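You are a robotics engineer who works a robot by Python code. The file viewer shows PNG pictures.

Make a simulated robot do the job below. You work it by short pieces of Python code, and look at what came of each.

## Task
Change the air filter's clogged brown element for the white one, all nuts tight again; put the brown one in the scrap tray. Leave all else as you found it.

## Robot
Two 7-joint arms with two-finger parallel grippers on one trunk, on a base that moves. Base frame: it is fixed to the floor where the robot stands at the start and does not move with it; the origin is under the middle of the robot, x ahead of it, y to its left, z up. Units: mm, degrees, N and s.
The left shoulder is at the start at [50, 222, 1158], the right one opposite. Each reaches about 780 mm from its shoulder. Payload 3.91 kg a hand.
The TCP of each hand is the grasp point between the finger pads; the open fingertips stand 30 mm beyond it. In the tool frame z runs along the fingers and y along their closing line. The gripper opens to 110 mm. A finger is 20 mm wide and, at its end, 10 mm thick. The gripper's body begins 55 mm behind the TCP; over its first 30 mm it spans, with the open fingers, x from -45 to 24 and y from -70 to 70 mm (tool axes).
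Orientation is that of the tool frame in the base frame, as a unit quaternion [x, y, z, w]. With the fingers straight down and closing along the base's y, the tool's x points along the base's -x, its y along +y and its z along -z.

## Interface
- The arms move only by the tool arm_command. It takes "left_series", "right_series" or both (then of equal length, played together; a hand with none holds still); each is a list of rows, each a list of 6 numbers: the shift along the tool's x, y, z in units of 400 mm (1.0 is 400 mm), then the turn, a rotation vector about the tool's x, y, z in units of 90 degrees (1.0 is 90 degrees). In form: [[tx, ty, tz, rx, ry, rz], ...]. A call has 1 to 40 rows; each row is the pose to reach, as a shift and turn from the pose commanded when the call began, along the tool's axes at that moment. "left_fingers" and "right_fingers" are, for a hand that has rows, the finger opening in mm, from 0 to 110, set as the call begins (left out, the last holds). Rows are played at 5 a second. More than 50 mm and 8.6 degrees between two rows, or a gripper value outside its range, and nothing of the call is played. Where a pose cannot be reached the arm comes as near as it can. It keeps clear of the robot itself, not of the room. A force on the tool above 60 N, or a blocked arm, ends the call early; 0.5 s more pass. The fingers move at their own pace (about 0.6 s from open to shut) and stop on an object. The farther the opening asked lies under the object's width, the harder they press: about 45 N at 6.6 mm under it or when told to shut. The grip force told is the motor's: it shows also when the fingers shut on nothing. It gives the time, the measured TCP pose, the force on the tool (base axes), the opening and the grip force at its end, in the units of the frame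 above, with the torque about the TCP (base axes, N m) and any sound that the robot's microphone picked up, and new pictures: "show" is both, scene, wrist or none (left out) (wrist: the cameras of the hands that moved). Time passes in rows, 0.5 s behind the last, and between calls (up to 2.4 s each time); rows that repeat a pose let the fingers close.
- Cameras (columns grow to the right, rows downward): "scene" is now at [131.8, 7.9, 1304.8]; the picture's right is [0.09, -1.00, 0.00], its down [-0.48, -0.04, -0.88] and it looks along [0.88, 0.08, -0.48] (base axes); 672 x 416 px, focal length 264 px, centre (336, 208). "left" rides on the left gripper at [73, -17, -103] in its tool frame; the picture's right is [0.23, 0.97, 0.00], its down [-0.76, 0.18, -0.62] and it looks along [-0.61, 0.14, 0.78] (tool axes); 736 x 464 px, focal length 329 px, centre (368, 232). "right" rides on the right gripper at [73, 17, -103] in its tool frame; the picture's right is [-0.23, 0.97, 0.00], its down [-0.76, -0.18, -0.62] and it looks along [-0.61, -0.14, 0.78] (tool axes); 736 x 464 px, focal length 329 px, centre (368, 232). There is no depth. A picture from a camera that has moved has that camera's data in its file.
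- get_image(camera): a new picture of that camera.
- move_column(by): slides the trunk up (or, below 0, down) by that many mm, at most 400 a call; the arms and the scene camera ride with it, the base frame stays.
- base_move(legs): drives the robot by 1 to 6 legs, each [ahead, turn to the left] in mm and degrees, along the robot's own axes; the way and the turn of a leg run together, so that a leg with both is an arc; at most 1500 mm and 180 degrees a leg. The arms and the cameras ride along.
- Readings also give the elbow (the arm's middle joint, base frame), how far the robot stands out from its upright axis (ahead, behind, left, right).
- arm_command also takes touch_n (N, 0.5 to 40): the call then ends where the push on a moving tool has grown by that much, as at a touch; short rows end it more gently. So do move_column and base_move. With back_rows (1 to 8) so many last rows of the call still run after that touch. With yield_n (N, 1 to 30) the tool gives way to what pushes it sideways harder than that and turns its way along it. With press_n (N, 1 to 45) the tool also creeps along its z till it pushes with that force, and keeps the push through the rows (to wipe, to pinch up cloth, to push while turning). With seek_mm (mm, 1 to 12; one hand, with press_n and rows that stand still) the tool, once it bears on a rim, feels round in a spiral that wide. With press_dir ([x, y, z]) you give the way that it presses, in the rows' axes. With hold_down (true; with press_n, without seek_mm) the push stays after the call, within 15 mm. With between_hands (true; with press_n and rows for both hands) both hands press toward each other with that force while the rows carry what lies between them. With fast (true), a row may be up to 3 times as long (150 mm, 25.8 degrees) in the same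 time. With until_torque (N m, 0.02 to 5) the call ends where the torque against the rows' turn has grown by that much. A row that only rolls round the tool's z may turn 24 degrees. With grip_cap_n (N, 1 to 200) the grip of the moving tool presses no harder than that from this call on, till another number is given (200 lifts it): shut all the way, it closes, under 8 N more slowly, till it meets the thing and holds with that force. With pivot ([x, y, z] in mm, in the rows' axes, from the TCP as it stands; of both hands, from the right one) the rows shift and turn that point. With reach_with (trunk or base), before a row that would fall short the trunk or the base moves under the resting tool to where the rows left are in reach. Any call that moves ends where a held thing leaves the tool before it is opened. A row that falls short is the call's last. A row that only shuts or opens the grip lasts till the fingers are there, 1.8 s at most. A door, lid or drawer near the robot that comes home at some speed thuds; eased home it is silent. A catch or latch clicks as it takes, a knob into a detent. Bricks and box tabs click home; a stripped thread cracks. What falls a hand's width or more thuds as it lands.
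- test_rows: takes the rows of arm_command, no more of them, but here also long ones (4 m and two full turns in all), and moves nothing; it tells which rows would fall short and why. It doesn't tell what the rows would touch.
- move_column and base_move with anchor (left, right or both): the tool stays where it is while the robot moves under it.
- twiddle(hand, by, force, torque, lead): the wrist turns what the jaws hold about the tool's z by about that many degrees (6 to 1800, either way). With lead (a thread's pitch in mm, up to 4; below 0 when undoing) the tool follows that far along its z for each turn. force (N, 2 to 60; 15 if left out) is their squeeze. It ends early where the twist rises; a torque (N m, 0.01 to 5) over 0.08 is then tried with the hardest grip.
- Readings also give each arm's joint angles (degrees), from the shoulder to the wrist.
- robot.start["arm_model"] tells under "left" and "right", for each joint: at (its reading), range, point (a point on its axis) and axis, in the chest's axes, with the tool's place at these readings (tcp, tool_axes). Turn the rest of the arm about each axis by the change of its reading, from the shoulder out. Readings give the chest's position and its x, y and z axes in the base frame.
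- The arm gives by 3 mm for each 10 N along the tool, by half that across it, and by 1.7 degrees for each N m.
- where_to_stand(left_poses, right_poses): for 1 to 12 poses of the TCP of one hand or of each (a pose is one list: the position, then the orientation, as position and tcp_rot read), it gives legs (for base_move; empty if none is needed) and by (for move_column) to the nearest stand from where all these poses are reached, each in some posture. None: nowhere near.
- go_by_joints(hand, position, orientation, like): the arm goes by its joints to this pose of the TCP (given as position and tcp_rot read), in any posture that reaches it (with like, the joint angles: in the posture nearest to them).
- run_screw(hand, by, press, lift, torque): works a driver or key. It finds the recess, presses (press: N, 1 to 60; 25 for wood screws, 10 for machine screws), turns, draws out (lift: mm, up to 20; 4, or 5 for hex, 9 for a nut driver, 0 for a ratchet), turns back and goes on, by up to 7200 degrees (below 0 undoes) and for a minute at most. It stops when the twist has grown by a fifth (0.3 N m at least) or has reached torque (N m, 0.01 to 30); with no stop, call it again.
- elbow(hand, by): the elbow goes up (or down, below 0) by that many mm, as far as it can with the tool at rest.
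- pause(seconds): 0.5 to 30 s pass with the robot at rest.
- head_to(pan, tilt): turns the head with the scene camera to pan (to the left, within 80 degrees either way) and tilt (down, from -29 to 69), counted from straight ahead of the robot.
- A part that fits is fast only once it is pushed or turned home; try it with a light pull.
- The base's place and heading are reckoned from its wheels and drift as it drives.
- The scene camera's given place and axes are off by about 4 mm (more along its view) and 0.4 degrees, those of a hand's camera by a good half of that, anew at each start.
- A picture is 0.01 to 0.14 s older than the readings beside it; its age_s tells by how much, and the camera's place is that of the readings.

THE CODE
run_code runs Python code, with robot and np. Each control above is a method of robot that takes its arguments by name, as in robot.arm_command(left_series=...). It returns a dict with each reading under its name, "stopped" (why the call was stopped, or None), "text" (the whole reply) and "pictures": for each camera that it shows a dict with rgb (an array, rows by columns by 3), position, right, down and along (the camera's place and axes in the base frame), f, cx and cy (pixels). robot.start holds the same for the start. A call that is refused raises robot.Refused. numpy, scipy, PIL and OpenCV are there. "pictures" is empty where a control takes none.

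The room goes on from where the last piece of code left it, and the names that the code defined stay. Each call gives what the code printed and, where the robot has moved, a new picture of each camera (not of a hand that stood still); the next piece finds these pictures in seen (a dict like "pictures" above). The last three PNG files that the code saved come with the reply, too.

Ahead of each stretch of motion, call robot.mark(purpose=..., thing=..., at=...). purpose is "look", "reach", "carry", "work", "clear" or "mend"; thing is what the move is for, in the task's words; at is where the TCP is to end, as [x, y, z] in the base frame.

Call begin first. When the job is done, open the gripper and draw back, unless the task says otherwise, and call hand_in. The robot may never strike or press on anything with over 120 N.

Request:
begin()

```text
The code runs in /workdir/runs/start0.
time: 0.0
left_position: [331.9, 229.5, 1183.2]
left_tcp_rot: [0.0, 1.0, -0.001, -0.001]
left_wrist_force: [0.0, -0.6, 0.3]
left_torque: [-0.01, 0.01, -0.02]
left_grip_width: 109.9
left_grasp_force: 0.1
left_joint angles: [-15.4, 133.7, 42.9, 113.6, -43.7, 89.4, -133.9]
left_elbow: [121.8, 428.2, 1365.6]
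right_position: [337.0, -50.6, 1231.3]
right_tcp_rot: [-0.001, 1.0, 0.001, 0.0]
right_wrist_force: [-0.4, 0.3, -0.2]
right_torque: [0.01, 0.0, -0.04]
right_grip_width: 110.2
right_grasp_force: 0.0
right_joint angles: [116.1, 19.6, -68.9, 94.6, -60.2, 115.2, -93.6]
right_elbow: [305.4, -306.3, 1291.8]
trunk travel left (down, up): [-400.0, 82.0]
robot x, y, heading: [-0.6, -3.8, 0.2]
stands out: [384.0, 293.0, 502.0, 370.0]
chest position: [0.2, 0.0, 1157.6]
chest axes: [[1.0, 0.0, 0.0], [0.0, 1.0, 0.0], [0.0, 0.0, 1.0]]
head pan, tilt: [4.9, 28.6]
at 0 s; pictures: scene, right, left
```

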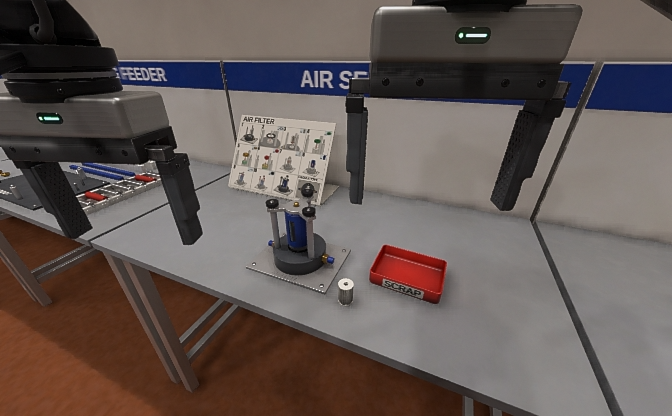

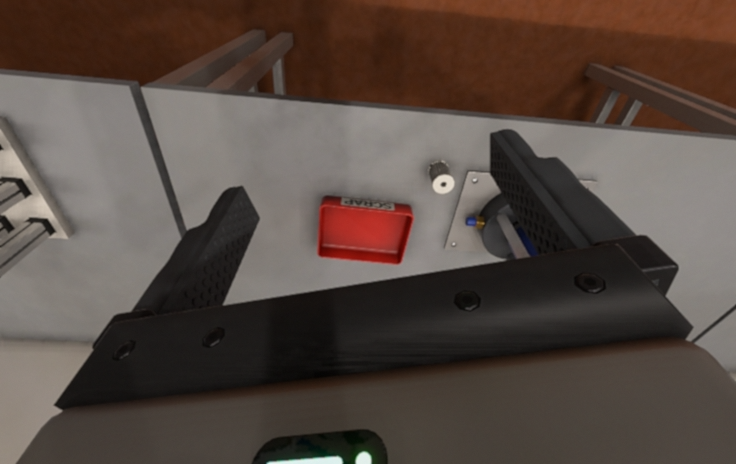

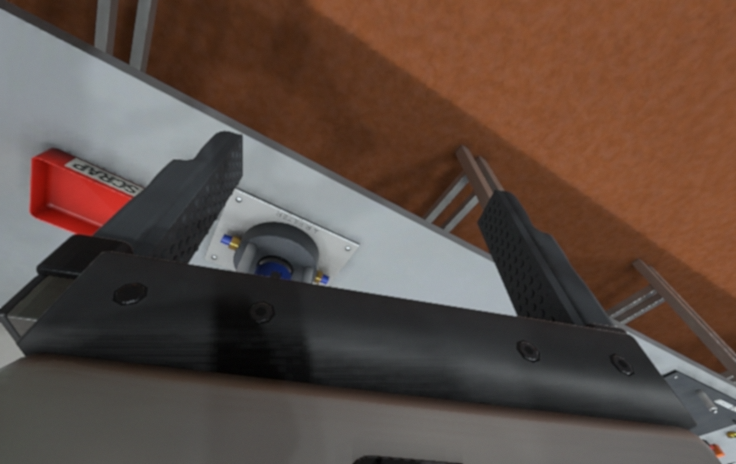

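```python
from PIL import Image
import cv2, json
print(robot.start.keys())
print(robot.start['text'])
P=robot.start['pictures']
for k,v in P.items():
    print(k,{a:b for a,b in v.items() if a!='rgb'})
def crop(p,box,s,name):
    im=Image.fromarray(np.asarray(p['rgb']).astype(np.uint8)).crop(box)
    im=im.resize((int(im.width*s),int(im.height*s)),Image.LANCZOS); im.save(name)
crop(P['scene'],(220,105,350,210),8,'card.png')
crop(P['scene'],(235,170,375,320),7,'filt.png')
print(json.dumps(robot.start['arm_model'],default=str))
```

```text
dict_keys(['stopped', 'text', 'time', 'left_position', 'left_tcp_rot', 'left_wrist_force', 'left_torque', 'left_grip_width', 'left_grasp_force', 'left_joint angles', 'left_elbow', 'right_position', 'right_tcp_rot', 'right_wrist_force', 'right_torque', 'right_grip_width', 'right_grasp_force', 'right_joint angles', 'right_elbow', 'trunk travel left (down, up)', 'robot x, y, heading', 'stands out', 'chest position', 'chest axes', 'head pan, tilt', 'pictures', 'arm_model'])
time: 0.0
left_position: [331.9, 229.5, 1183.2]
left_tcp_rot: [0.0, 1.0, -0.001, -0.001]
left_wrist_force: [0.0, -0.6, 0.3]
left_torque: [-0.01, 0.01, -0.02]
left_grip_width: 109.9
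left_grasp_force: 0.1
left_joint angles: [-15.4, 133.7, 42.9, 113.6, -43.7, 89.4, -133.9]
left_elbow: [121.8, 428.2, 1365.6]
right_position: [337.0, -50.6, 1231.3]
right_tcp_rot: [-0.001, 1.0, 0.001, 0.0]
right_wrist_force: [-0.4, 0.3, -0.2]
right_torque: [0.01, 0.0, -0.04]
right_grip_width: 110.2
right_grasp_force: 0.0
right_joint angles: [116.1, 19.6, -68.9, 94.6, -60.2, 115.2, -93.6]
right_elbow: [305.4, -306.3, 1291.8]
trunk travel left (down, up): [-400.0, 82.0]
robot x, y, heading: [-0.6, -3.8, 0.2]
stands out: [384.0, 293.0, 502.0, 370.0]
chest position: [0.2, 0.0, 1157.6]
chest axes: [[1.0, 0.0, 0.0], [0.0, 1.0, 0.0], [0.0, 0.0, 1.0]]
head pan, tilt: [4.9, 28.6]
scene {'position': array([ 131.8,    7.9, 1304.8]), 'right': array([ 0.086 , -0.9963,  0.    ]), 'down': array([-0.4763, -0.0411, -0.8783]), 'along': array([ 0.875 ,  0.0755, -0.4781]), 'f': 264.1, 'cx': 336.0, 'cy': 208.0, 'age_s': 0.045}
right {'position': array([ 263.2,  -33.8, 1335.1]), 'right': array([0.227 , 0.9739, 0.0013]), 'down': array([ 0.7615, -0.1782,  0.6232]), 'along': array([ 0.6072, -0.1405, -0.782 ]), 'f': 329.1, 'cx': 368.0, 'cy': 232.0, 'age_s': 0.025}
left {'position': array([ 258.5,  213.7, 1286.5]), 'right': array([-2.263e-01,  9.741e-01, -5.000e-04]), 'down': array([0.7628, 0.1775, 0.6217]), 'along': array([ 0.6057,  0.1403, -0.7832]), 'f': 329.1, 'cx': 368.0, 'cy': 232.0, 'age_s': 0.028}
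{"left": {"at": [-15.44, 133.72, 42.88, 113.59, -43.7, 89.36, -133.94], "range": [[-66.0, 170.0], [-23.0, 147.0], [-147.0, 147.0], [2.0, 144.0], [-164.0, 164.0], [-115.0, 115.0], [-172.0, 172.0]], "point": [[50.0, 157.8, 0.0], [50.0, 222.2, 0.0], [66.4, 286.8, 59.5], [121.5, 427.9, 203.8], [195.5, 371.0, 217.3], [331.3, 230.0, 215.1], [331.3, 229.9, 160.1]], "axis": [[0.0, -1.0, 0.0], [0.9639, 0.0, -0.2662], [-0.184, -0.7227, -0.6662], [0.5149, 0.5065, -0.6916], [-0.6936, 0.7202, 0.011], [0.7203, 0.6937, -0.001], [0.0005, 0.0009, 1.0]], "slides": [false, false, false, false, false, false, false], "tcp": [331.2, 229.8, 25.1], "tool_axes": [[-1.0, 0.0003, 0.0005], [0.0003, 1.0, -0.0009], [-0.0005, -0.0009, -1.0]]}, "right": {"at": [116.07, 19.62, -68.94, 94.56, -60.23, 115.16, -93.55], "range": [[-66.0, 170.0], [-23.0, 147.0], [-147.0, 147.0], [2.0, 144.0], [-164.0, 164.0], [-115.0, 115.0], [-172.0, 172.0]], "point": [[50.0, -157.8, 0.0], [50.0, -222.2, 0.0], [125.5, -252.2, 37.0], [304.3, -304.6, 132.4], [326.5, -226.7, 180.7], [337.4, -49.8, 264.1], [337.4, -49.8, 209.1]], "axis": [[0.0, -1.0, 0.0], [0.4394, 0.0, -0.8983], [0.8461, -0.3357, 0.4139], [-0.5185, -0.3386, 0.7852], [0.0558, 0.9029, 0.4262], [-0.9981, 0.0617, 0.0], [0.0001, 0.0011, -1.0]], "slides": [false, false, false, false, false, false, false], "tcp": [337.4, -49.6, 74.1], "tool_axes": [[-1.0, -0.0002, -0.0001], [-0.0002, 1.0, 0.0011], [0.0001, 0.0011, -1.0]]}}
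at 0 s; pictures: card.png, filt.png
```

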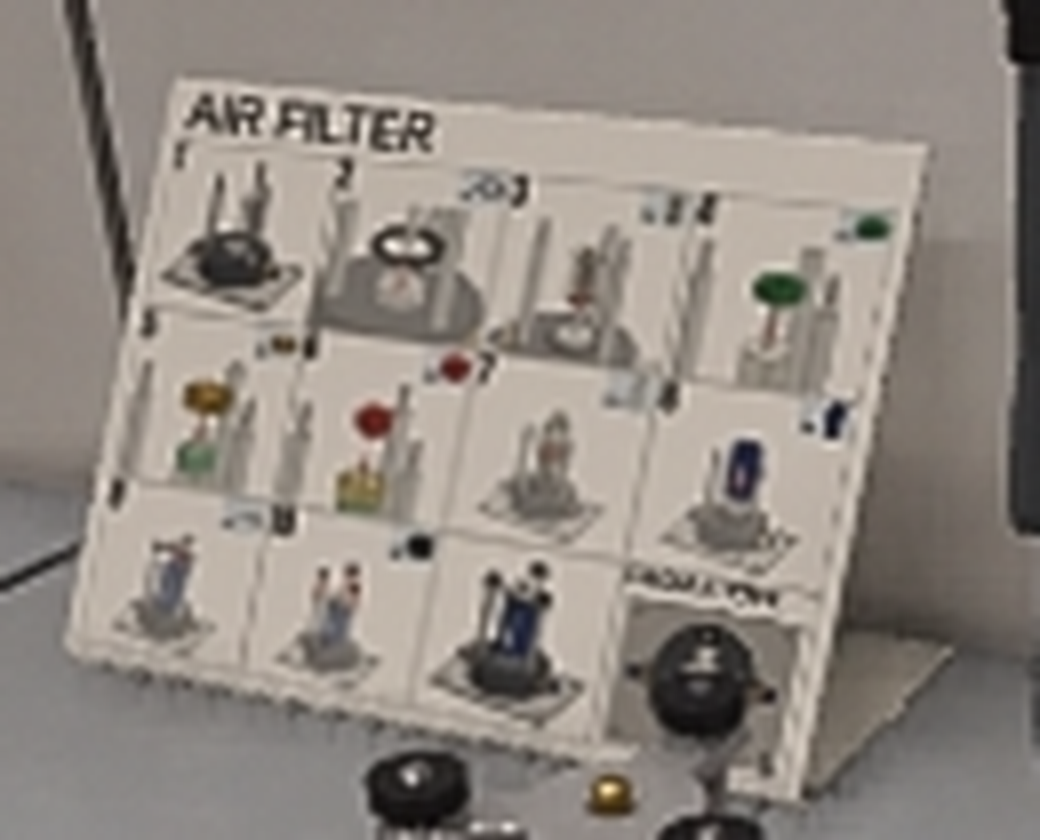

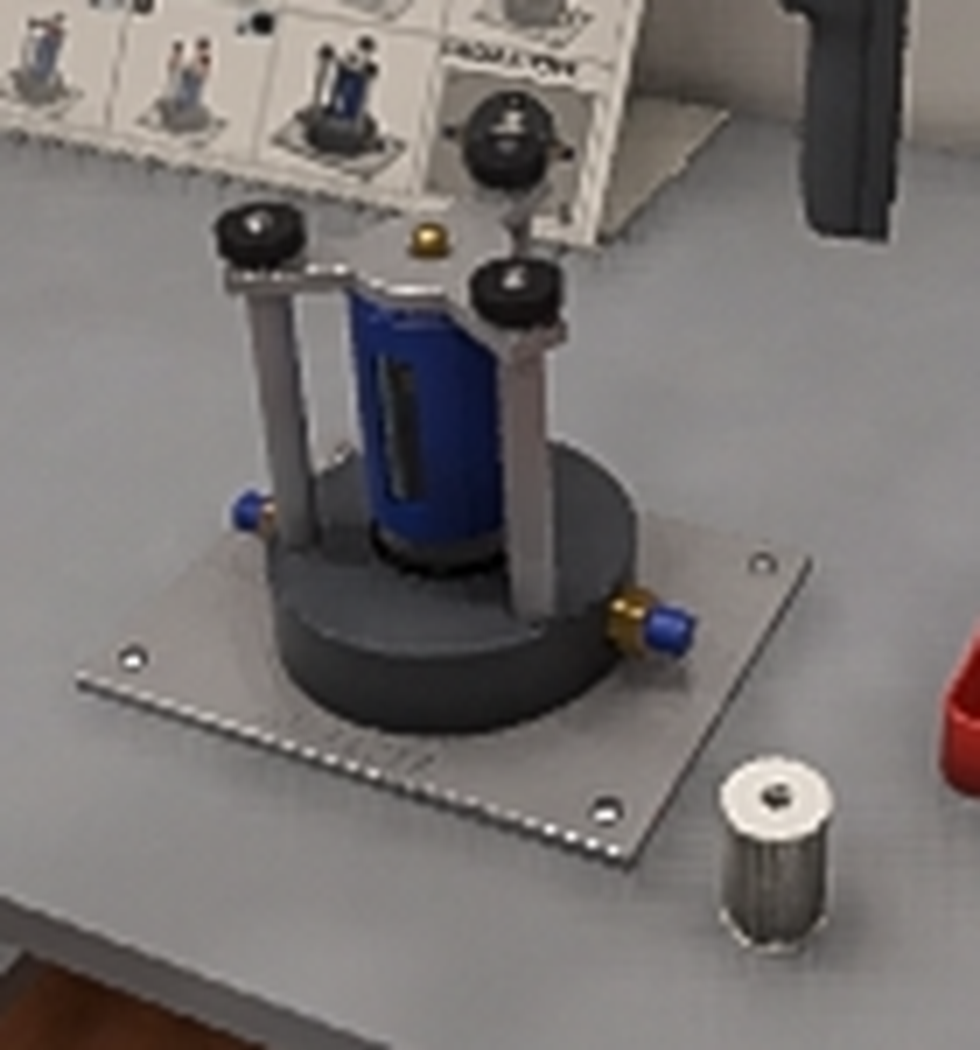

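```python
from scipy.spatial.transform import Rotation as Rot
np.set_printoptions(precision=1,suppress=True)
def ray(p,u,v):
    d=np.array(p['along'])+np.array(p['right'])*(u-p['cx'])/p['f']+np.array(p['down'])*(v-p['cy'])/p['f']
    return np.array(p['position'],float),d/np.linalg.norm(d)
def tri(*obs):
    A=np.zeros((3,3));b=np.zeros(3);R=[]
    for p,u,v in obs:
        o,d=ray(p,u,v);M=np.eye(3)-np.outer(d,d);A+=M;b+=M@o;R.append((o,M))
    x=np.linalg.solve(A,b)
    return x,[round(float(np.linalg.norm(M@(x-o))),1) for o,M in R]
def onz(p,u,v,z):
    o,d=ray(p,u,v);return o+d*(z-o[2])/d[2]
def proj(p,x):
    d=np.array(x,float)-p['position'];z=d@p['along']
    return np.array([p['cx']+p['f']*(d@p['right'])/z,p['cy']+p['f']*(d@p['down'])/z])
S,R_,L_=P['scene'],P['right'],P['left']
crop(R_,(400,130,620,290),5,'r.png')
crop(L_,(190,170,390,310),5,'l.png')
crop(S,(230,170,470,320),5,'s.png')
```

```text
at 0 s; pictures: r.png, l.png, s.png
```

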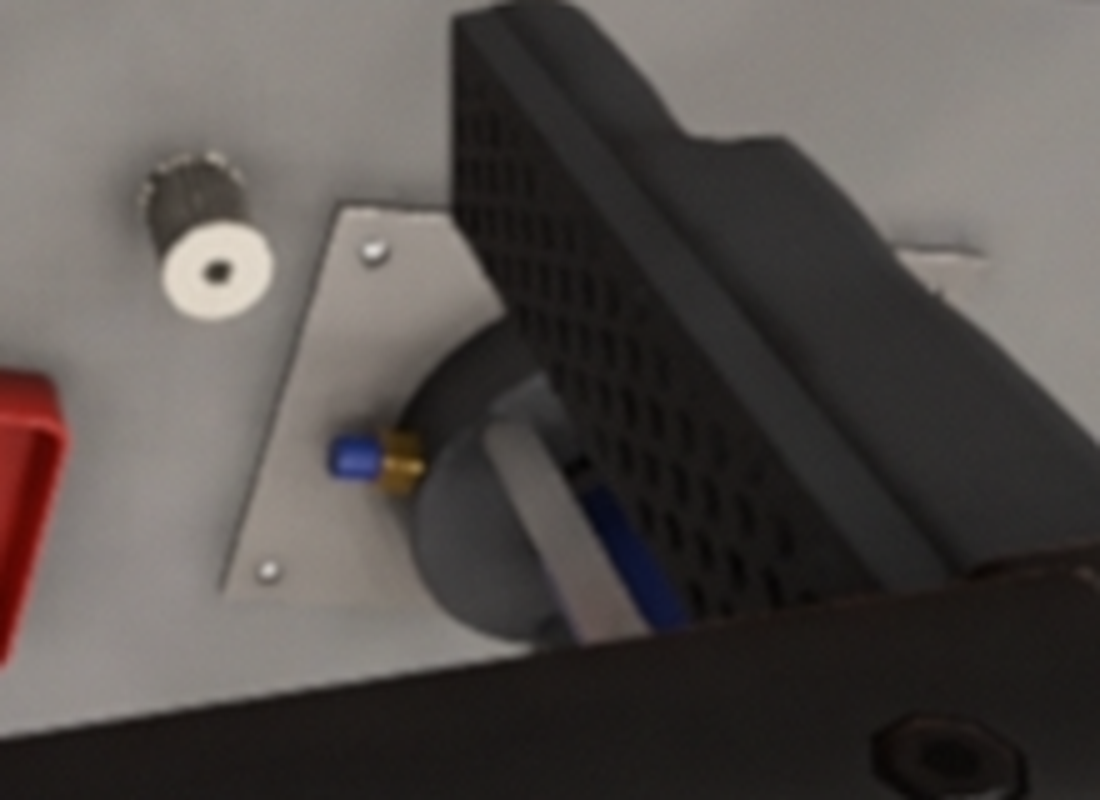

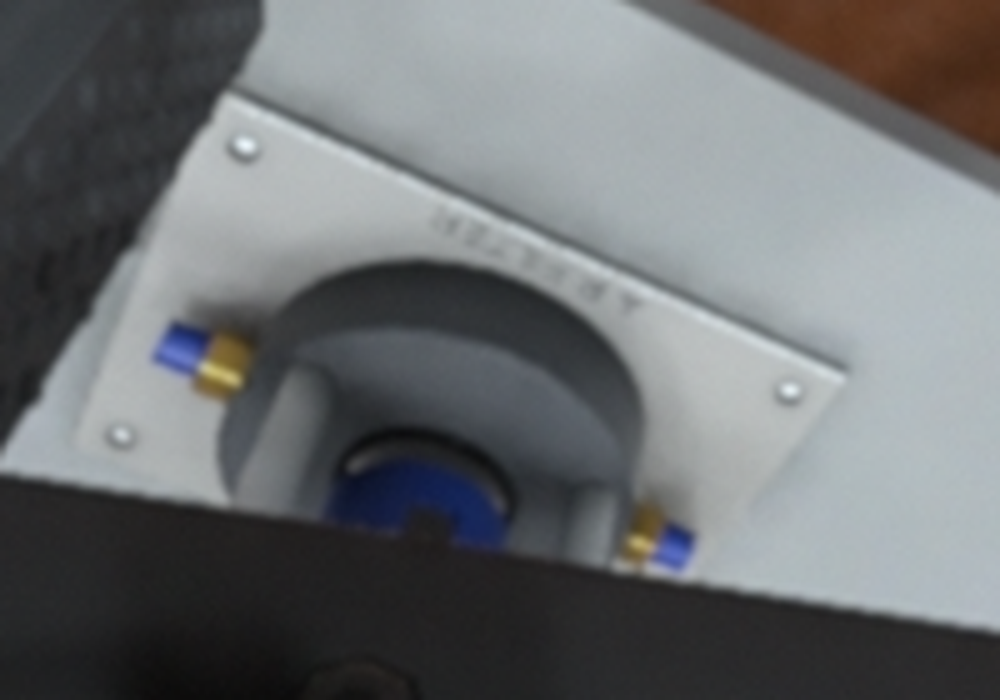

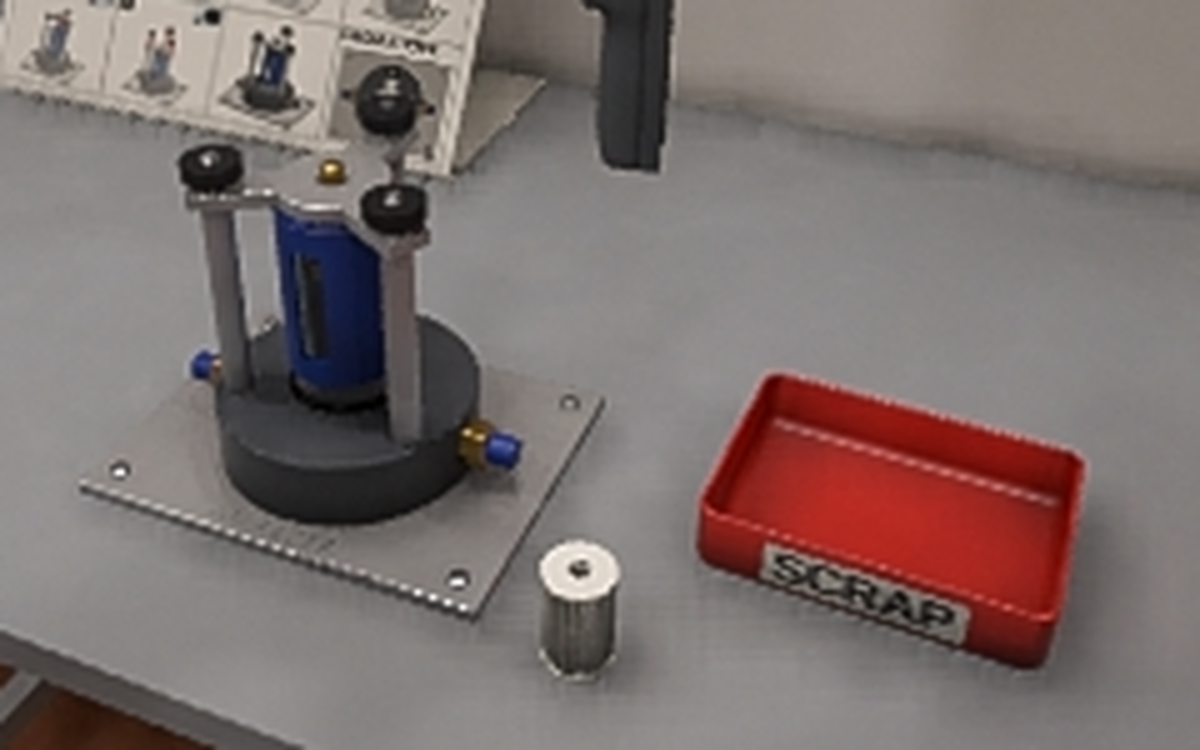

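```python
def c(box,s,u,v): return (box[0]+u/s, box[1]+v/s)
bs,br,bl=(230,170),(400,130),(190,170)
FR=tri((S,*c(bs,5,458,578)),(R_,*c(br,5,373,251)),(L_,*c(bl,5,243,146)))
BR=tri((S,*c(bs,5,570,402)),(R_,*c(br,5,268,571)),(L_,*c(bl,5,121,435)))
FL=tri((S,*c(bs,5,120,469)),(L_,*c(bl,5,790,391)))
W=tri((S,*c(bs,5,580,568)),(R_,*c(br,5,218,271)))
print(FR,BR,FL,W,sep='\n')
z0=FR[0][2]
for n,(u,v) in dict(wbase=(578,655),tr1=(700,555),tr2=(1040,668),edge1=(0,630),edge2=(300,748)).items():
    print(n,onz(S,*c(bs,5,u,v),z0-6))
print('edge',onz(S,92,241,z0-6),onz(S,575,415,z0-6),onz(R_,145,86,z0-6),onz(R_,730,136,z0-6))
print('card',onz(S,228,186,z0-6),onz(S,320,205,z0-6),onz(S,339,186,z0-6))
print('wall',onz(S,400,195,z0-6),onz(S,530,222,z0-6))
ctr=(FL[0]+BR[0])/2;print(ctr)
for z in range(950,1040,10): print(z,onz(S,*c(bs,5,332,172),z),onz(S,*c(bs,5,210,160),z),onz(S,*c(bs,5,394,202),z),onz(S,*c(bs,5,388,105),z))
```

```text
(array([573.6,  79.2, 855.1]), [3.1, 4.1, 1.7])
(array([708.1,  35.6, 855.3]), [3.3, 4.5, 1.9])
(array([640.5, 265.1, 851.2]), [1.7, 1.7])
(array([529. ,  20.4, 913.5]), [1.5, 1.5])
wbase [542.9  22.3 849.1]
tr1 [608.7 -32.6 849.1]
tr2 [ 553.  -177.7  849.1]
edge1 [534.9 280.9 849.1]
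edge2 [485.3 132.2 849.1]
edge [702.3 776.  849.1] [ 358.2 -327.4  849.1] [ 316.2 -364.7  849.1] [583.7 462.5 849.1]
card [1121.5  555.2  849.1] [983.7 140.6 849.1] [1162.2   84.   849.1]
wall [1095.1 -163.9  849.1] [ 924.7 -564.1  849.1]
[674.3 150.4 853.3]
950 [792.9 179.5 950. ] [801.7 254.1 950. ] [760.9 137.6 950. ] [886.2 163.8 950. ]
960 [774.3 174.7 960. ] [782.8 247.1 960. ] [743.1 134.  960. ] [865.  159.4 960. ]
970 [755.7 169.8 970. ] [763.9 240.2 970. ] [725.4 130.3 970. ] [843.7 155.  970. ]
980 [737. 165. 980.] [745.  233.3 980. ] [707.7 126.7 980. ] [822.5 150.7 980. ]
990 [718.4 160.2 990. ] [726.1 226.3 990. ] [689.9 123.  990. ] [801.2 146.3 990. ]
1000 [ 699.8  155.3 1000. ] [ 707.3  219.4 1000. ] [ 672.2  119.4 1000. ] [ 779.9  141.9 1000. ]
1010 [ 681.1  150.5 1010. ] [ 688.4  212.4 1010. ] [ 654.5  115.7 1010. ] [ 758.7  137.5 1010. ]
1020 [ 662.5  145.6 1020. ] [ 669.5  205.5 1020. ] [ 636.7  112.  1020. ] [ 737.4  133.1 1020. ]
1030 [ 643.9  140.8 1030. ] [ 650.6  198.6 1030. ] [ 619.   108.4 1030. ] [ 716.1  128.7 1030. ]
at 0 s; pictures: none, as the robot has not moved
```

```python
robot.mark(purpose="look",thing="air filter and the floor before the bench",at=[332,230,1183])
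r=robot.head_to(pan=5,tilt=50)
print(r['text'])
S1=r['pictures']['scene']
print({a:b for a,b in S1.items() if a!='rgb'})
print('legs',onz(R_,252,32,0),onz(R_,285,40,0),onz(S,190,388,0))
```

```text
time: 1.2
left_position: [331.9, 229.5, 1183.2]
left_tcp_rot: [0.0, 1.0, -0.001, -0.001]
left_wrist_force: [0.8, 1.4, -0.5]
left_torque: [0.03, 0.03, 0.01]
left_grip_width: 109.9
left_grasp_force: 0.0
left_joint angles: [-15.4, 133.7, 42.9, 113.6, -43.7, 89.4, -133.9]
left_elbow: [121.8, 428.2, 1365.6]
right_position: [337.1, -50.6, 1231.3]
right_tcp_rot: [-0.001, 1.0, 0.001, 0.0]
right_wrist_force: [0.3, -0.6, -0.4]
right_torque: [0.01, 0.0, 0.01]
right_grip_width: 110.2
right_grasp_force: 0.1
right_joint angles: [116.1, 19.6, -68.9, 94.6, -60.2, 115.2, -93.5]
right_elbow: [305.4, -306.3, 1291.8]
trunk travel left (down, up): [-400.0, 82.0]
robot x, y, heading: [-0.6, -3.8, 0.2]
stands out: [384.0, 293.0, 502.0, 370.0]
chest position: [0.2, 0.0, 1157.6]
chest axes: [[1.0, 0.0, 0.0], [0.0, 1.0, 0.0], [0.0, 0.0, 1.0]]
head pan, tilt: [4.9, 50.0]
{'position': array([ 117.5,    6.6, 1272.6]), 'right': array([ 0.1, -1. ,  0. ]), 'down': array([-0.8, -0.1, -0.6]), 'along': array([ 0.6,  0.1, -0.8]), 'f': 264.1, 'cx': 336.0, 'cy': 208.0, 'age_s': 0.033}
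legs [ 337.3 -465.5    0. ] [ 386.3 -362.5    0. ] [741.1 732.9  -0. ]
at 1 s; pictures: scene
```

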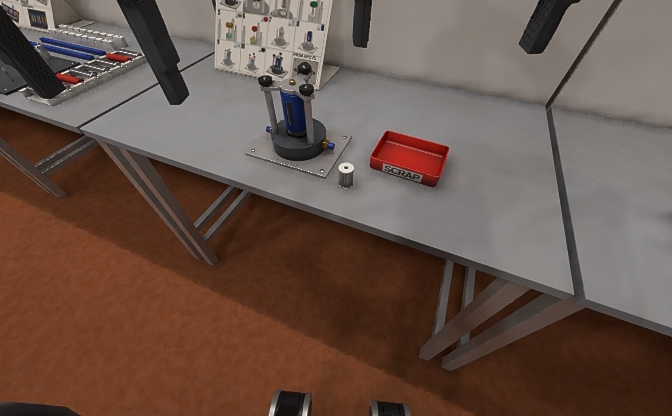

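```python
np.set_printoptions(precision=2,suppress=True)
print('feet',onz(S1,425,358,0),onz(S1,450,368,0),onz(S1,212,264,0))
for z in (100,300,500,700,900): print(z,onz(S1,290,392,z),onz(S1,390,402,z))
qd=[0,1,0,0]
def yawq(a): return (Rot.from_euler('z',a,degrees=True)*Rot.from_quat(qd)).as_quat().tolist()
lp=[[674,150,1020]+qd,[674,150,1170]+qd,[708,356,880]+qd,[740,140,1020]+qd]
rp=[[674,150,950]+qd,[674,150,1080]+qd,[529,20,890]+qd,[632,-121,900]+qd]
print(robot.where_to_stand(left_poses=lp,right_poses=rp))
crop(S1,(205,0,345,100),8,'card.png')
crop(S1,(240,50,370,200),7,'filt.png')
```

```text
feet [ 382.24 -351.1    -0.  ] [ 353.8  -450.18    0.  ] [734.65 724.25   0.  ]
100 [207.41 183.19 100.  ] [ 209.11 -179.87  100.  ]
300 [192.08 153.07 300.  ] [ 193.48 -148.07  300.  ]
500 [176.74 122.95 500.  ] [ 177.86 -116.26  500.  ]
700 [161.41  92.83 700.  ] [162.23 -84.46 700.  ]
900 [146.07  62.71 900.  ] [146.61 -52.65 900.  ]
{'stopped': None, 'text': 'legs: [[0.0, 26.6], [335.4, 0.0], [0.0, -41.6]]\nby: 0.0', 'legs': [[0.0, 26.6], [335.4, 0.0], [0.0, -41.6]], 'by': 0.0, 'pictures': {}}
at 1 s; pictures: scene, card.png, filt.png
```

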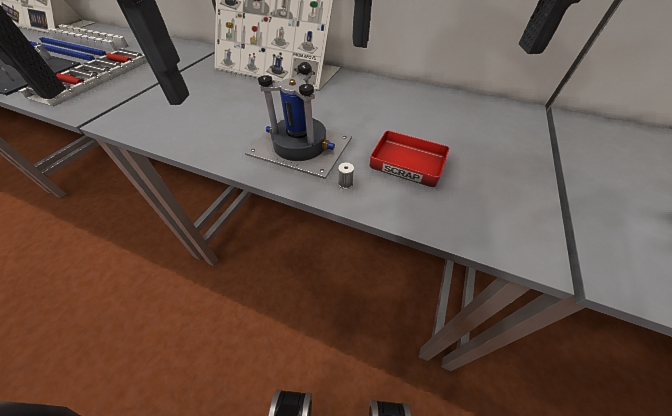

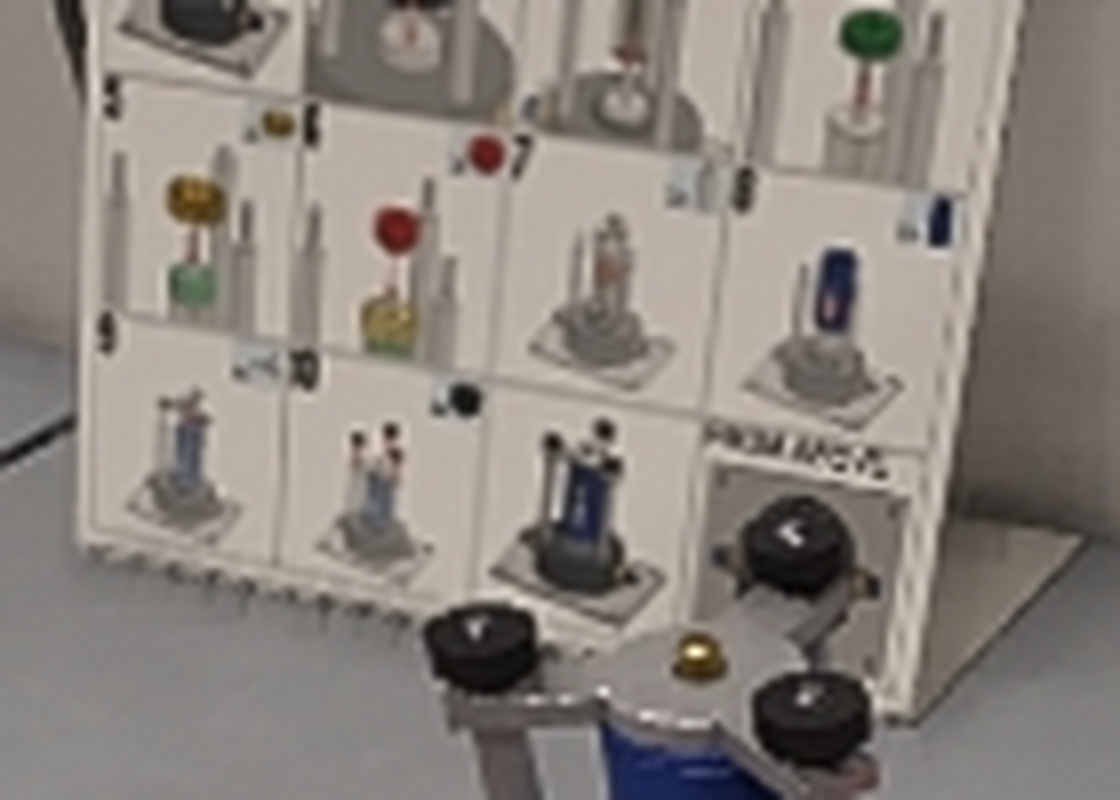

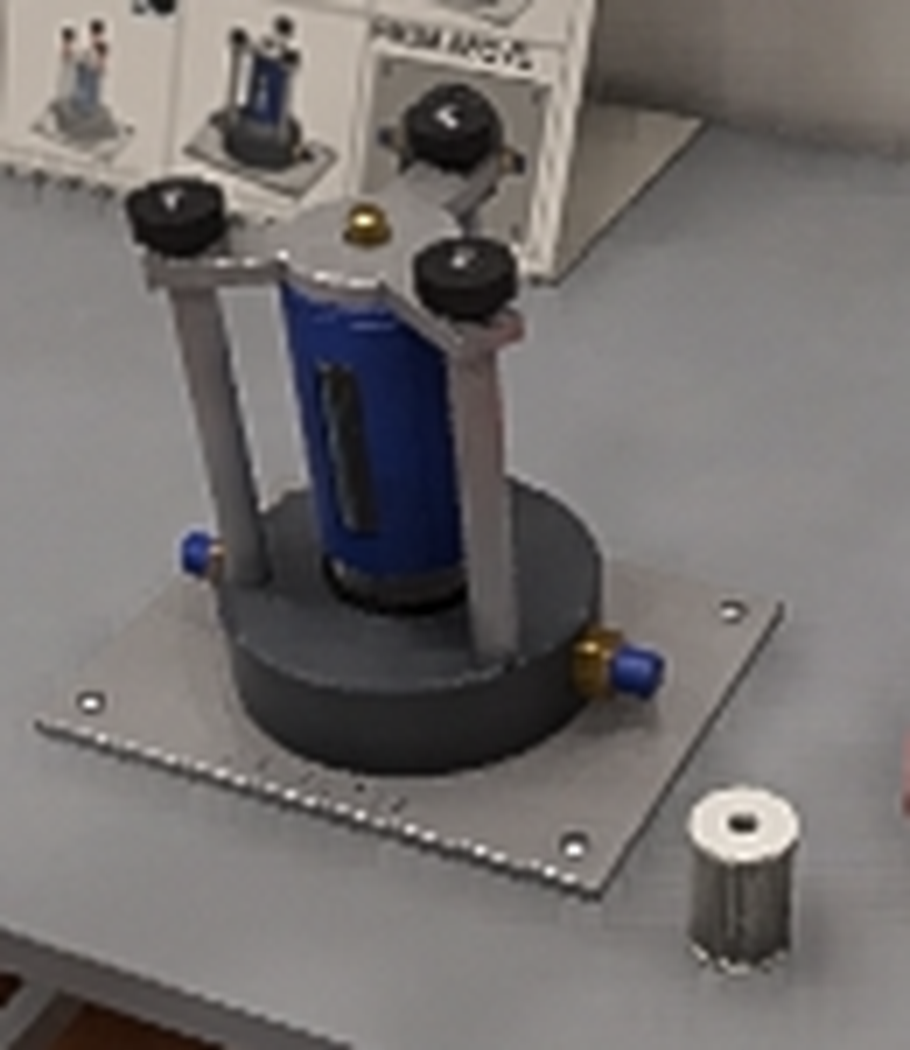

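```python
from scipy.optimize import least_squares
AM=robot.start['arm_model']
def fk(h,q,elb=False):
    m=AM[h];Rm=np.eye(3);t=np.zeros(3);e=None
    for i in range(7):
        ax=np.array(m['axis'][i]);p=np.array(m['point'][i])
        if i==3: e=Rm@p+t
        Ri=Rot.from_rotvec(ax/np.linalg.norm(ax)*np.radians(q[i]-m['at'][i])).as_matrix()
        t=Rm@(p-Ri@p)+t;Rm=Rm@Ri
    pos=Rm@np.array(m['tcp'])+t;T=Rm@np.array(m['tool_axes']).T
    return (pos,T,e) if elb else (pos,T)
def ik(h,pos,T,q0):
    rg=np.array(AM[h]['range']);mid=rg.mean(1);hw=(rg[:,1]-rg[:,0])/2
    def f(q):
        p,M=fk(h,q)
        return np.r_[p-pos,Rot.from_matrix(M@T.T).as_rotvec()*300,0.3*((q-mid)/hw)**3,0.002*(q-q0)]
    s=least_squares(f,np.clip(q0,rg[:,0]+1,rg[:,1]-1),bounds=(rg[:,0],rg[:,1]))
    return s.x,np.linalg.norm(s.fun[:6])
def Ryaw(a): return Rot.from_quat(yawq(a)).as_matrix()
def rel(st,p):
    c_,s_=np.cos(np.radians(st[2])),np.sin(np.radians(st[2]));d=np.array(p[:2])-st[:2]
    return np.array([c_*d[0]+s_*d[1],-s_*d[0]+c_*d[1],p[2]-1157.6])
np.set_printoptions(precision=0,suppress=True)
for st in ([230,90,0],[250,130,-10],[260,160,-15]):
    st=np.array(st,float);print(st)
    for h,pts in (('left',[[674,150,1020],[674,150,1170],[708,356,880],[745,135,1020],[674,150,940]]),('right',[[674,150,930],[674,150,1080],[529,20,890],[632,-121,900]])):
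        for p in pts:
            q,e=ik(h,rel(st,p),Ryaw(-17-st[2]),np.array(AM[h]['at']));print(' ',h,p,q,round(e,1),fk(h,q,True)[2]+[0,0,1157])
np.set_printoptions(precision=2,suppress=True)
```

```text
[230.  90.   0.]
  left [674, 150, 1020] [ -66.  147.   71.  105.  -72.   75. -130.] 50.4 [ 290.  368. 1257.]
  left [674, 150, 1170] [ -62.  147.   90.   96.  -65.   96. -131.] 58.5 [ 281.  368. 1278.]
  left [708, 356, 880] [ -66.  144.   34.   91.  -66.   51. -160.] 0.0 [ 282.  389. 1242.]
  left [745, 135, 1020] [ -66.  147.   69.   97.  -71.   72. -138.] 92.0 [ 290.  369. 1256.]
  left [674, 150, 940] [ -66.  147.   59.  109.  -76.   62. -129.] 67.9 [ 291.  370. 1253.]
  right [674, 150, 930] [ 91.   1. -99.  76. -87.  82. -89.] 0.0 [ 348. -209. 1160.]
  right [674, 150, 1080] [111.   0. -97.  72. -68.  90. -93.] 0.0 [ 329. -205. 1261.]
  right [529, 20, 890] [  86.   30. -103.  126. -102.   80.  -65.] 0.0 [ 317. -353. 1134.]
  right [632, -121, 900] [  85.   53.  -97.  113.  -97.   81. -103.] 0.0 [ 244. -448. 1137.]
[250. 130. -10.]
  left [674, 150, 1020] [ -66.  147.   71.  107.  -72.   78. -117.] 14.3 [ 290.  368. 1257.]
  left [674, 150, 1170] [ -61.  147.   90.   97.  -63.  100. -120.] 22.9 [ 277.  368. 1284.]
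  left [708, 356, 880] [ -58.  132.   28.  107.  -77.   50. -145.] 0.0 [ 233.  439. 1250.]
  left [745, 135, 1020] [ -66.  147.   69.   97.  -71.   76. -128.] 46.5 [ 290.  369. 1256.]
  left [674, 150, 940] [ -66.  147.   58.  112.  -77.   63. -117.] 33.3 [ 291.  370. 1253.]
  right [674, 150, 930] [ 91.  -4. -99.  77. -87.  82. -93.] 0.0 [ 346. -184. 1160.]
  right [674, 150, 1080] [111.  -4. -96.  73. -68.  90. -97.] 0.0 [ 326. -181. 1263.]
  right [529, 20, 890] [  87.   27. -104.  126. -102.   79.  -73.] 0.0 [ 323. -342. 1136.]
  right [632, -121, 900] [  86.   46.  -98.  108.  -96.   80. -111.] 0.0 [ 270. -423. 1139.]
[260. 160. -15.]
  left [674, 150, 1020] [ -66.  147.   72.  109.  -72.   79. -111.] 7.2 [ 290.  368. 1257.]
  left [674, 150, 1170] [ -60.  147.   90.   98.  -62.  100. -114.] 15.6 [ 276.  368. 1287.]
  left [708, 356, 880] [ -54.  128.   24.  114.  -82.   49. -136.] 0.0 [ 215.  451. 1255.]
  left [745, 135, 1020] [ -66.  147.   69.   98.  -71.   77. -123.] 33.6 [ 290.  369. 1256.]
  left [674, 150, 940] [ -66.  147.   58.  113.  -78.   63. -110.] 26.6 [ 291.  370. 1253.]
  right [674, 150, 930] [ 91.  -4. -99.  79. -87.  81. -95.] 0.0 [ 346. -182. 1161.]
  right [674, 150, 1080] [ 112.   -4.  -95.   75.  -67.   89. -100.] 0.0 [ 325. -181. 1265.]
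  right [529, 20, 890] [  87.   29. -104.  126. -102.   79.  -79.] 0.0 [ 320. -348. 1136.]
  right [632, -121, 900] [  87.   44.  -98.  104.  -95.   80. -117.] 0.0 [ 278. -414. 1140.]
at 1 s; pictures: none, as the robot has not moved
```

```python
def legs_end(legs,s=(-0.6,-3.8,0.2)):
    x,y,h=s
    for L,t in legs:
        a=np.radians(h);tt=np.radians(t)
        ch=L if abs(t)<1e-6 else 2*L/tt*np.sin(tt/2)
        x+=ch*np.cos(a+tt/2);y+=ch*np.sin(a+tt/2);h+=t
    return np.array([x,y,h])
mk=lambda v:[[70,v[0]],[v[1],0],[70,-8.2-v[0]]]
s=least_squares(lambda v:legs_end(mk(v))[:2]-[245,215],[50,200])
legs=[[float(a),float(b)] for a,b in mk(s.x)];print(legs,legs_end(legs))
robot.mark(purpose="reach",thing="air filter",at=[572,118,1231])
r=robot.base_move(legs=legs)
print(r['text'])
S2=r['pictures']['scene']
```

```text
[[70.0, 52.680799952911585], [204.58335308472462, 0.0], [70.0, -60.88079995291159]] [245. 215.  -8.]
time: 8.0
left_position: [624.0, 394.8, 1182.4]
left_tcp_rot: [0.085, 0.996, 0.0, -0.001]
left_wrist_force: [-0.5, 0.2, -0.1]
left_torque: [0.01, 0.01, 0.02]
left_grip_width: 109.9
left_grasp_force: 0.1
left_joint angles: [-15.5, 133.8, 42.9, 113.6, -43.7, 89.3, -133.9]
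left_elbow: [449.8, 625.5, 1361.0]
right_position: [580.9, 118.4, 1232.4]
right_tcp_rot: [0.086, 0.996, 0.0, 0.0]
right_wrist_force: [-0.1, -0.6, -0.2]
right_torque: [0.0, 0.04, 0.0]
right_grip_width: 110.2
right_grasp_force: 0.1
right_joint angles: [116.0, 19.6, -68.9, 94.4, -60.3, 115.3, -93.7]
right_elbow: [505.0, -123.0, 1290.5]
trunk travel left (down, up): [-400.0, 82.0]
robot x, y, heading: [256.3, 226.0, -9.5]
stands out: [385.0, 293.0, 502.0, 370.0]
chest position: [256.5, 224.0, 1158.5]
chest axes: [[0.9855, -0.1697, -0.0002], [0.1697, 0.9855, -0.0003], [0.0003, 0.0002, 1.0]]
head pan, tilt: [4.9, 50.0]
at 8 s; pictures: scene, right, left
```

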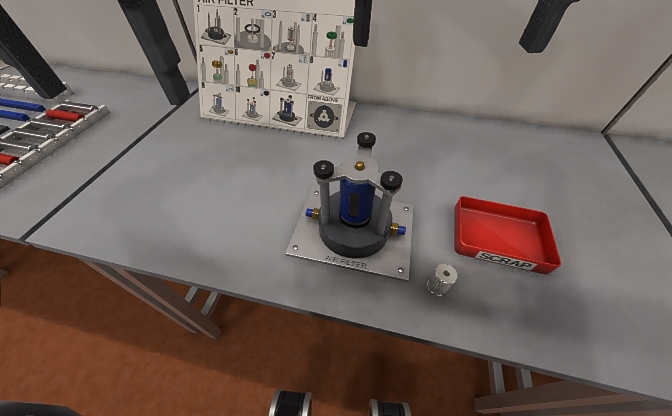

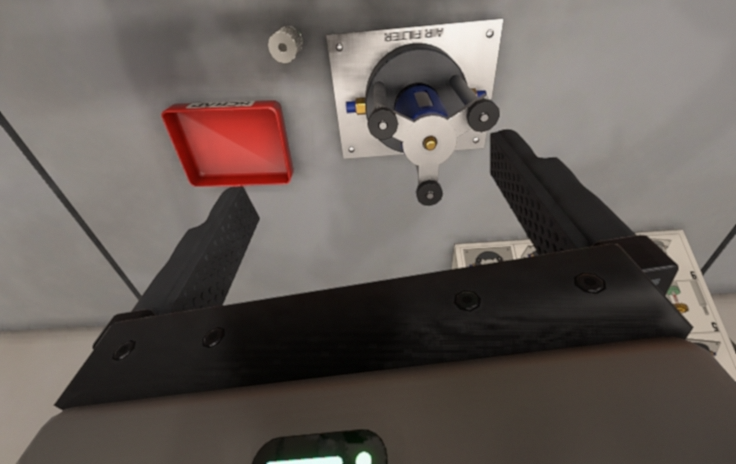

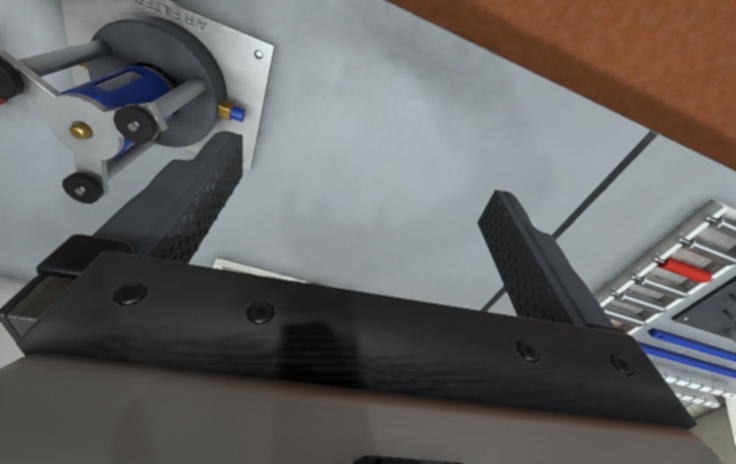

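```python
def snap(cam,n=4):
    ps=[robot.get_image(camera=cam)['pictures'][cam] for _ in range(n)]
    p=dict(ps[-1]);p['rgb']=np.mean([np.asarray(q['rgb'],float) for q in ps],0);return p
S2,R2,L2=snap('scene',8),snap('right'),snap('left')
crop(S2,(190,0,360,140),7,'card.png')
crop(S2,(280,120,470,305),6,'filt.png')
crop(R2,(255,10,515,215),5,'r.png')
```

```text
at 8 s; pictures: card.png, filt.png, r.png
```

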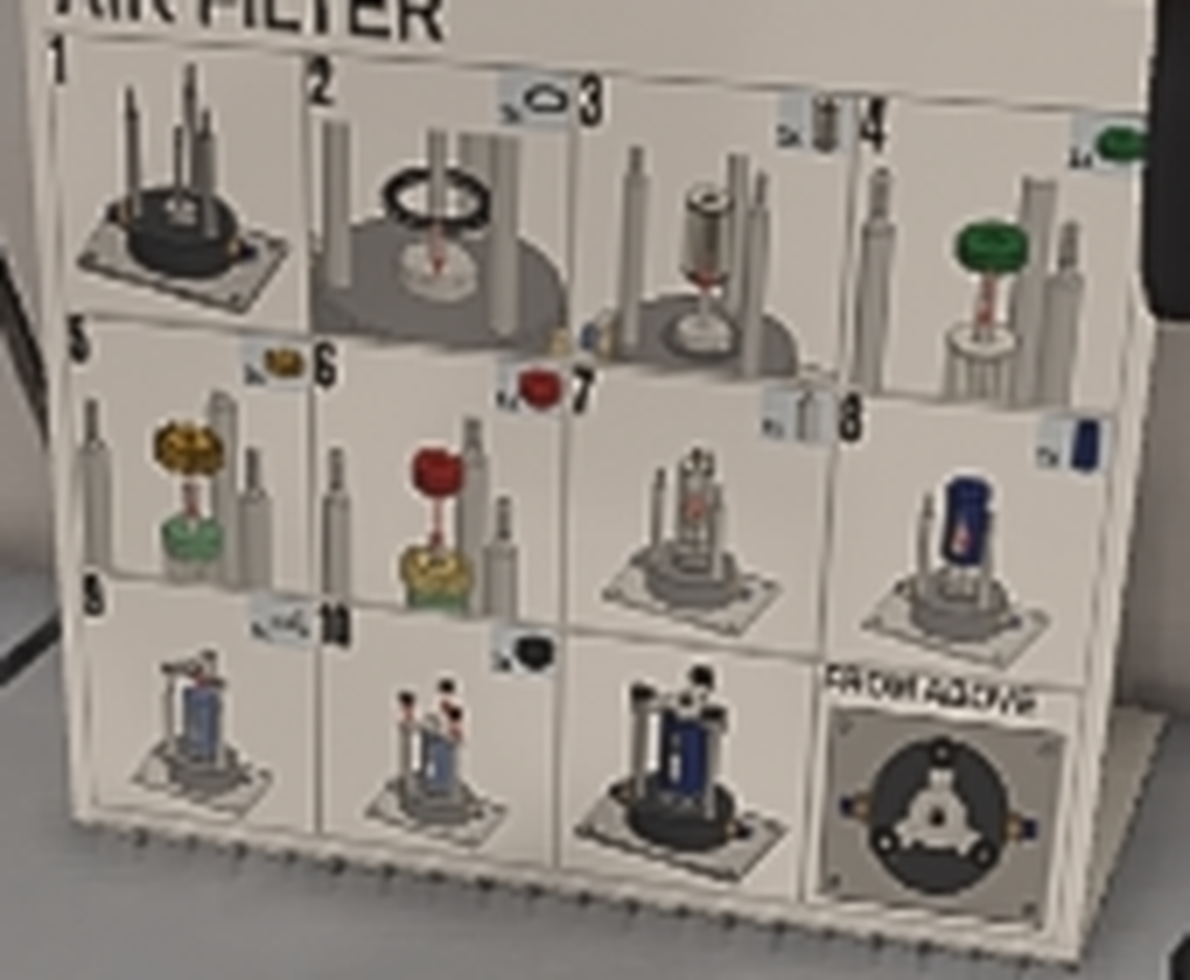

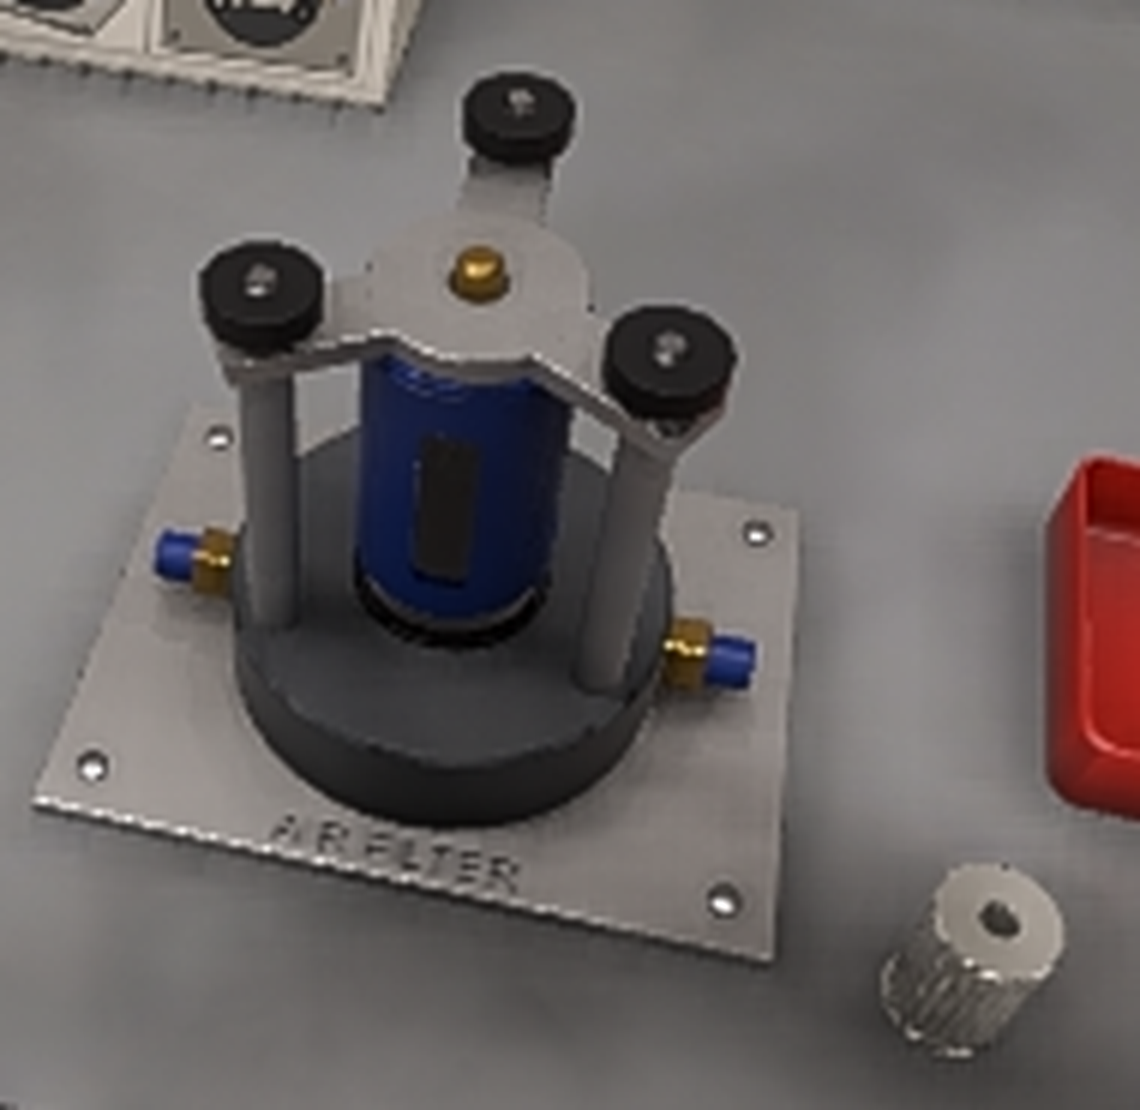

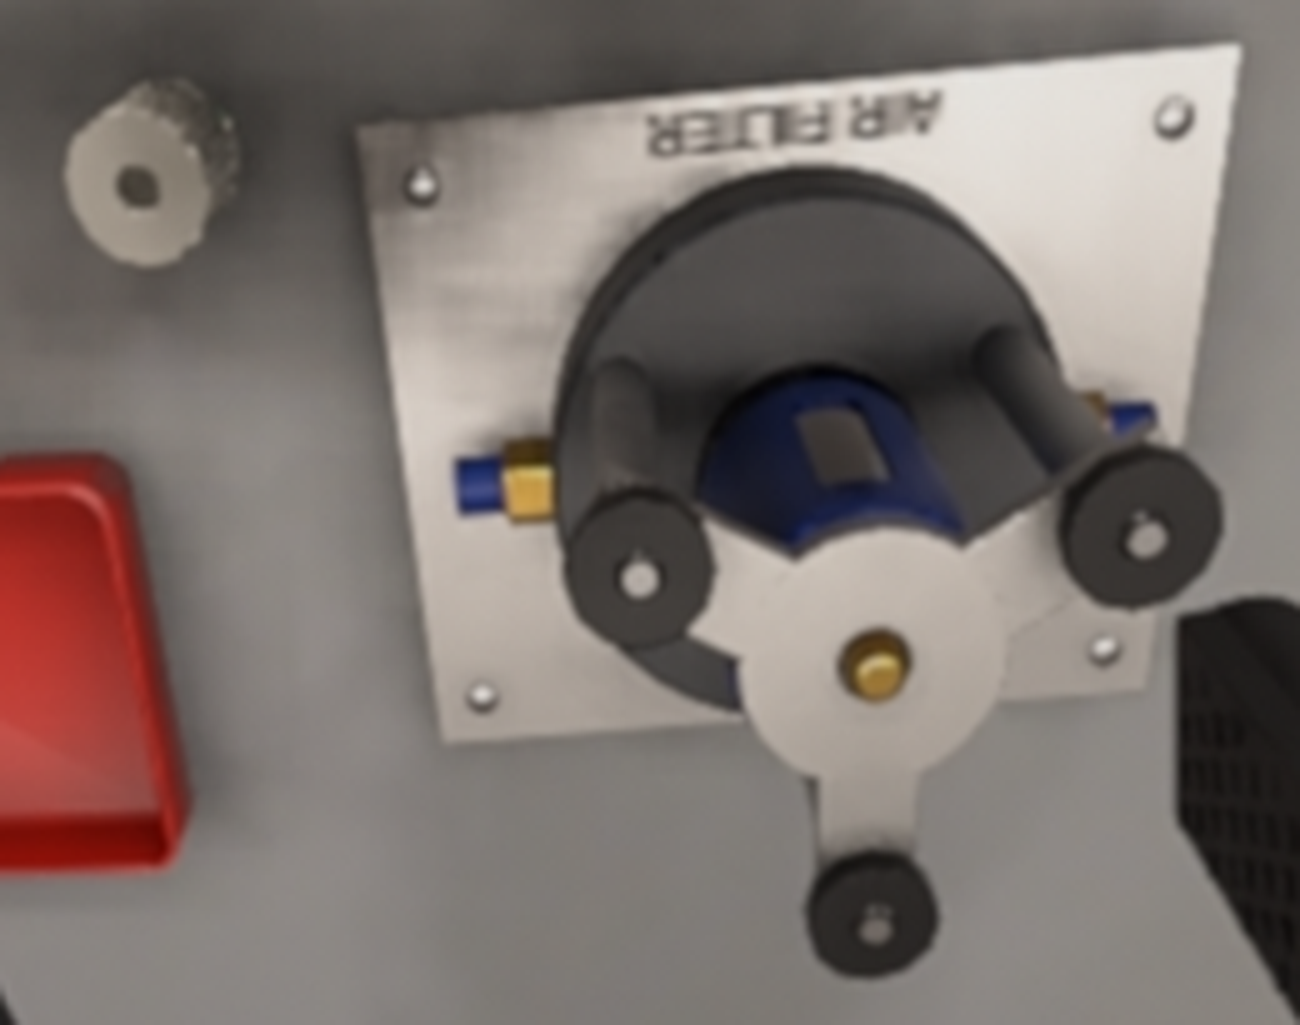

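```python
crop(L2,(0,0,290,215),4,'l.png')
bs,br=(280,120),(255,10)
obs={'sR':((672,345),(640,579)),'sL':((261,276),(1146,539)),'sB':((521,97),(876,930)),'drain':((480,262),(877,677)),
'FR':((724,901),(422,186)),'FL':((93,767),(1174,118)),'BR':((757,534),(482,695)),'W':((999,917),(139,187))}
G={}
for k,(a,b) in obs.items():
    G[k]=tri((S2,*c(bs,6,*a)),(R2,*c(br,5,*b)));print(k,G[k])
for k in ('S2','R2','L2'): print({a:b for a,b in globals()[k].items() if a!='rgb'})
```

```text
sR (array([ 623.  ,  115.65, 1029.41]), [0.1, 0.1])
sL (array([ 652.05,  205.09, 1030.71]), [0.2, 0.2])
sB (array([ 714.22,  135.01, 1031.89]), [0.1, 0.1])
drain (array([ 663.48,  151.87, 1021.26]), [0.4, 0.4])
FR (array([567.96,  85.45, 865.95]), [0.8, 0.8])
FL (array([626.37, 262.2 , 866.27]), [0.3, 0.3])
BR (array([697.71,  42.56, 866.62]), [0.8, 0.8])
W (array([537.88,  31.12, 907.84]), [0.8, 0.8])
{'position': array([ 373.6,  211.6, 1272.6]), 'right': array([-0.08, -1.  ,  0.  ]), 'down': array([-0.76,  0.06, -0.64]), 'along': array([ 0.64, -0.05, -0.77]), 'f': 264.1, 'cx': 336.0, 'cy': 208.0, 'age_s': 0.034}
{'position': array([ 510.9,  146.9, 1335.1]), 'right': array([0.39, 0.92, 0.  ]), 'down': array([ 0.72, -0.3 ,  0.62]), 'along': array([ 0.57, -0.24, -0.78]), 'f': 329.1, 'cx': 368.0, 'cy': 232.0, 'age_s': 0.047}
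{'position': array([ 547.2,  390.6, 1287.1]), 'right': array([-0.06,  1.  ,  0.  ]), 'down': array([0.78, 0.05, 0.62]), 'along': array([ 0.62,  0.04, -0.78]), 'f': 329.1, 'cx': 368.0, 'cy': 232.0, 'age_s': 0.049}
at 8 s; pictures: l.png
```

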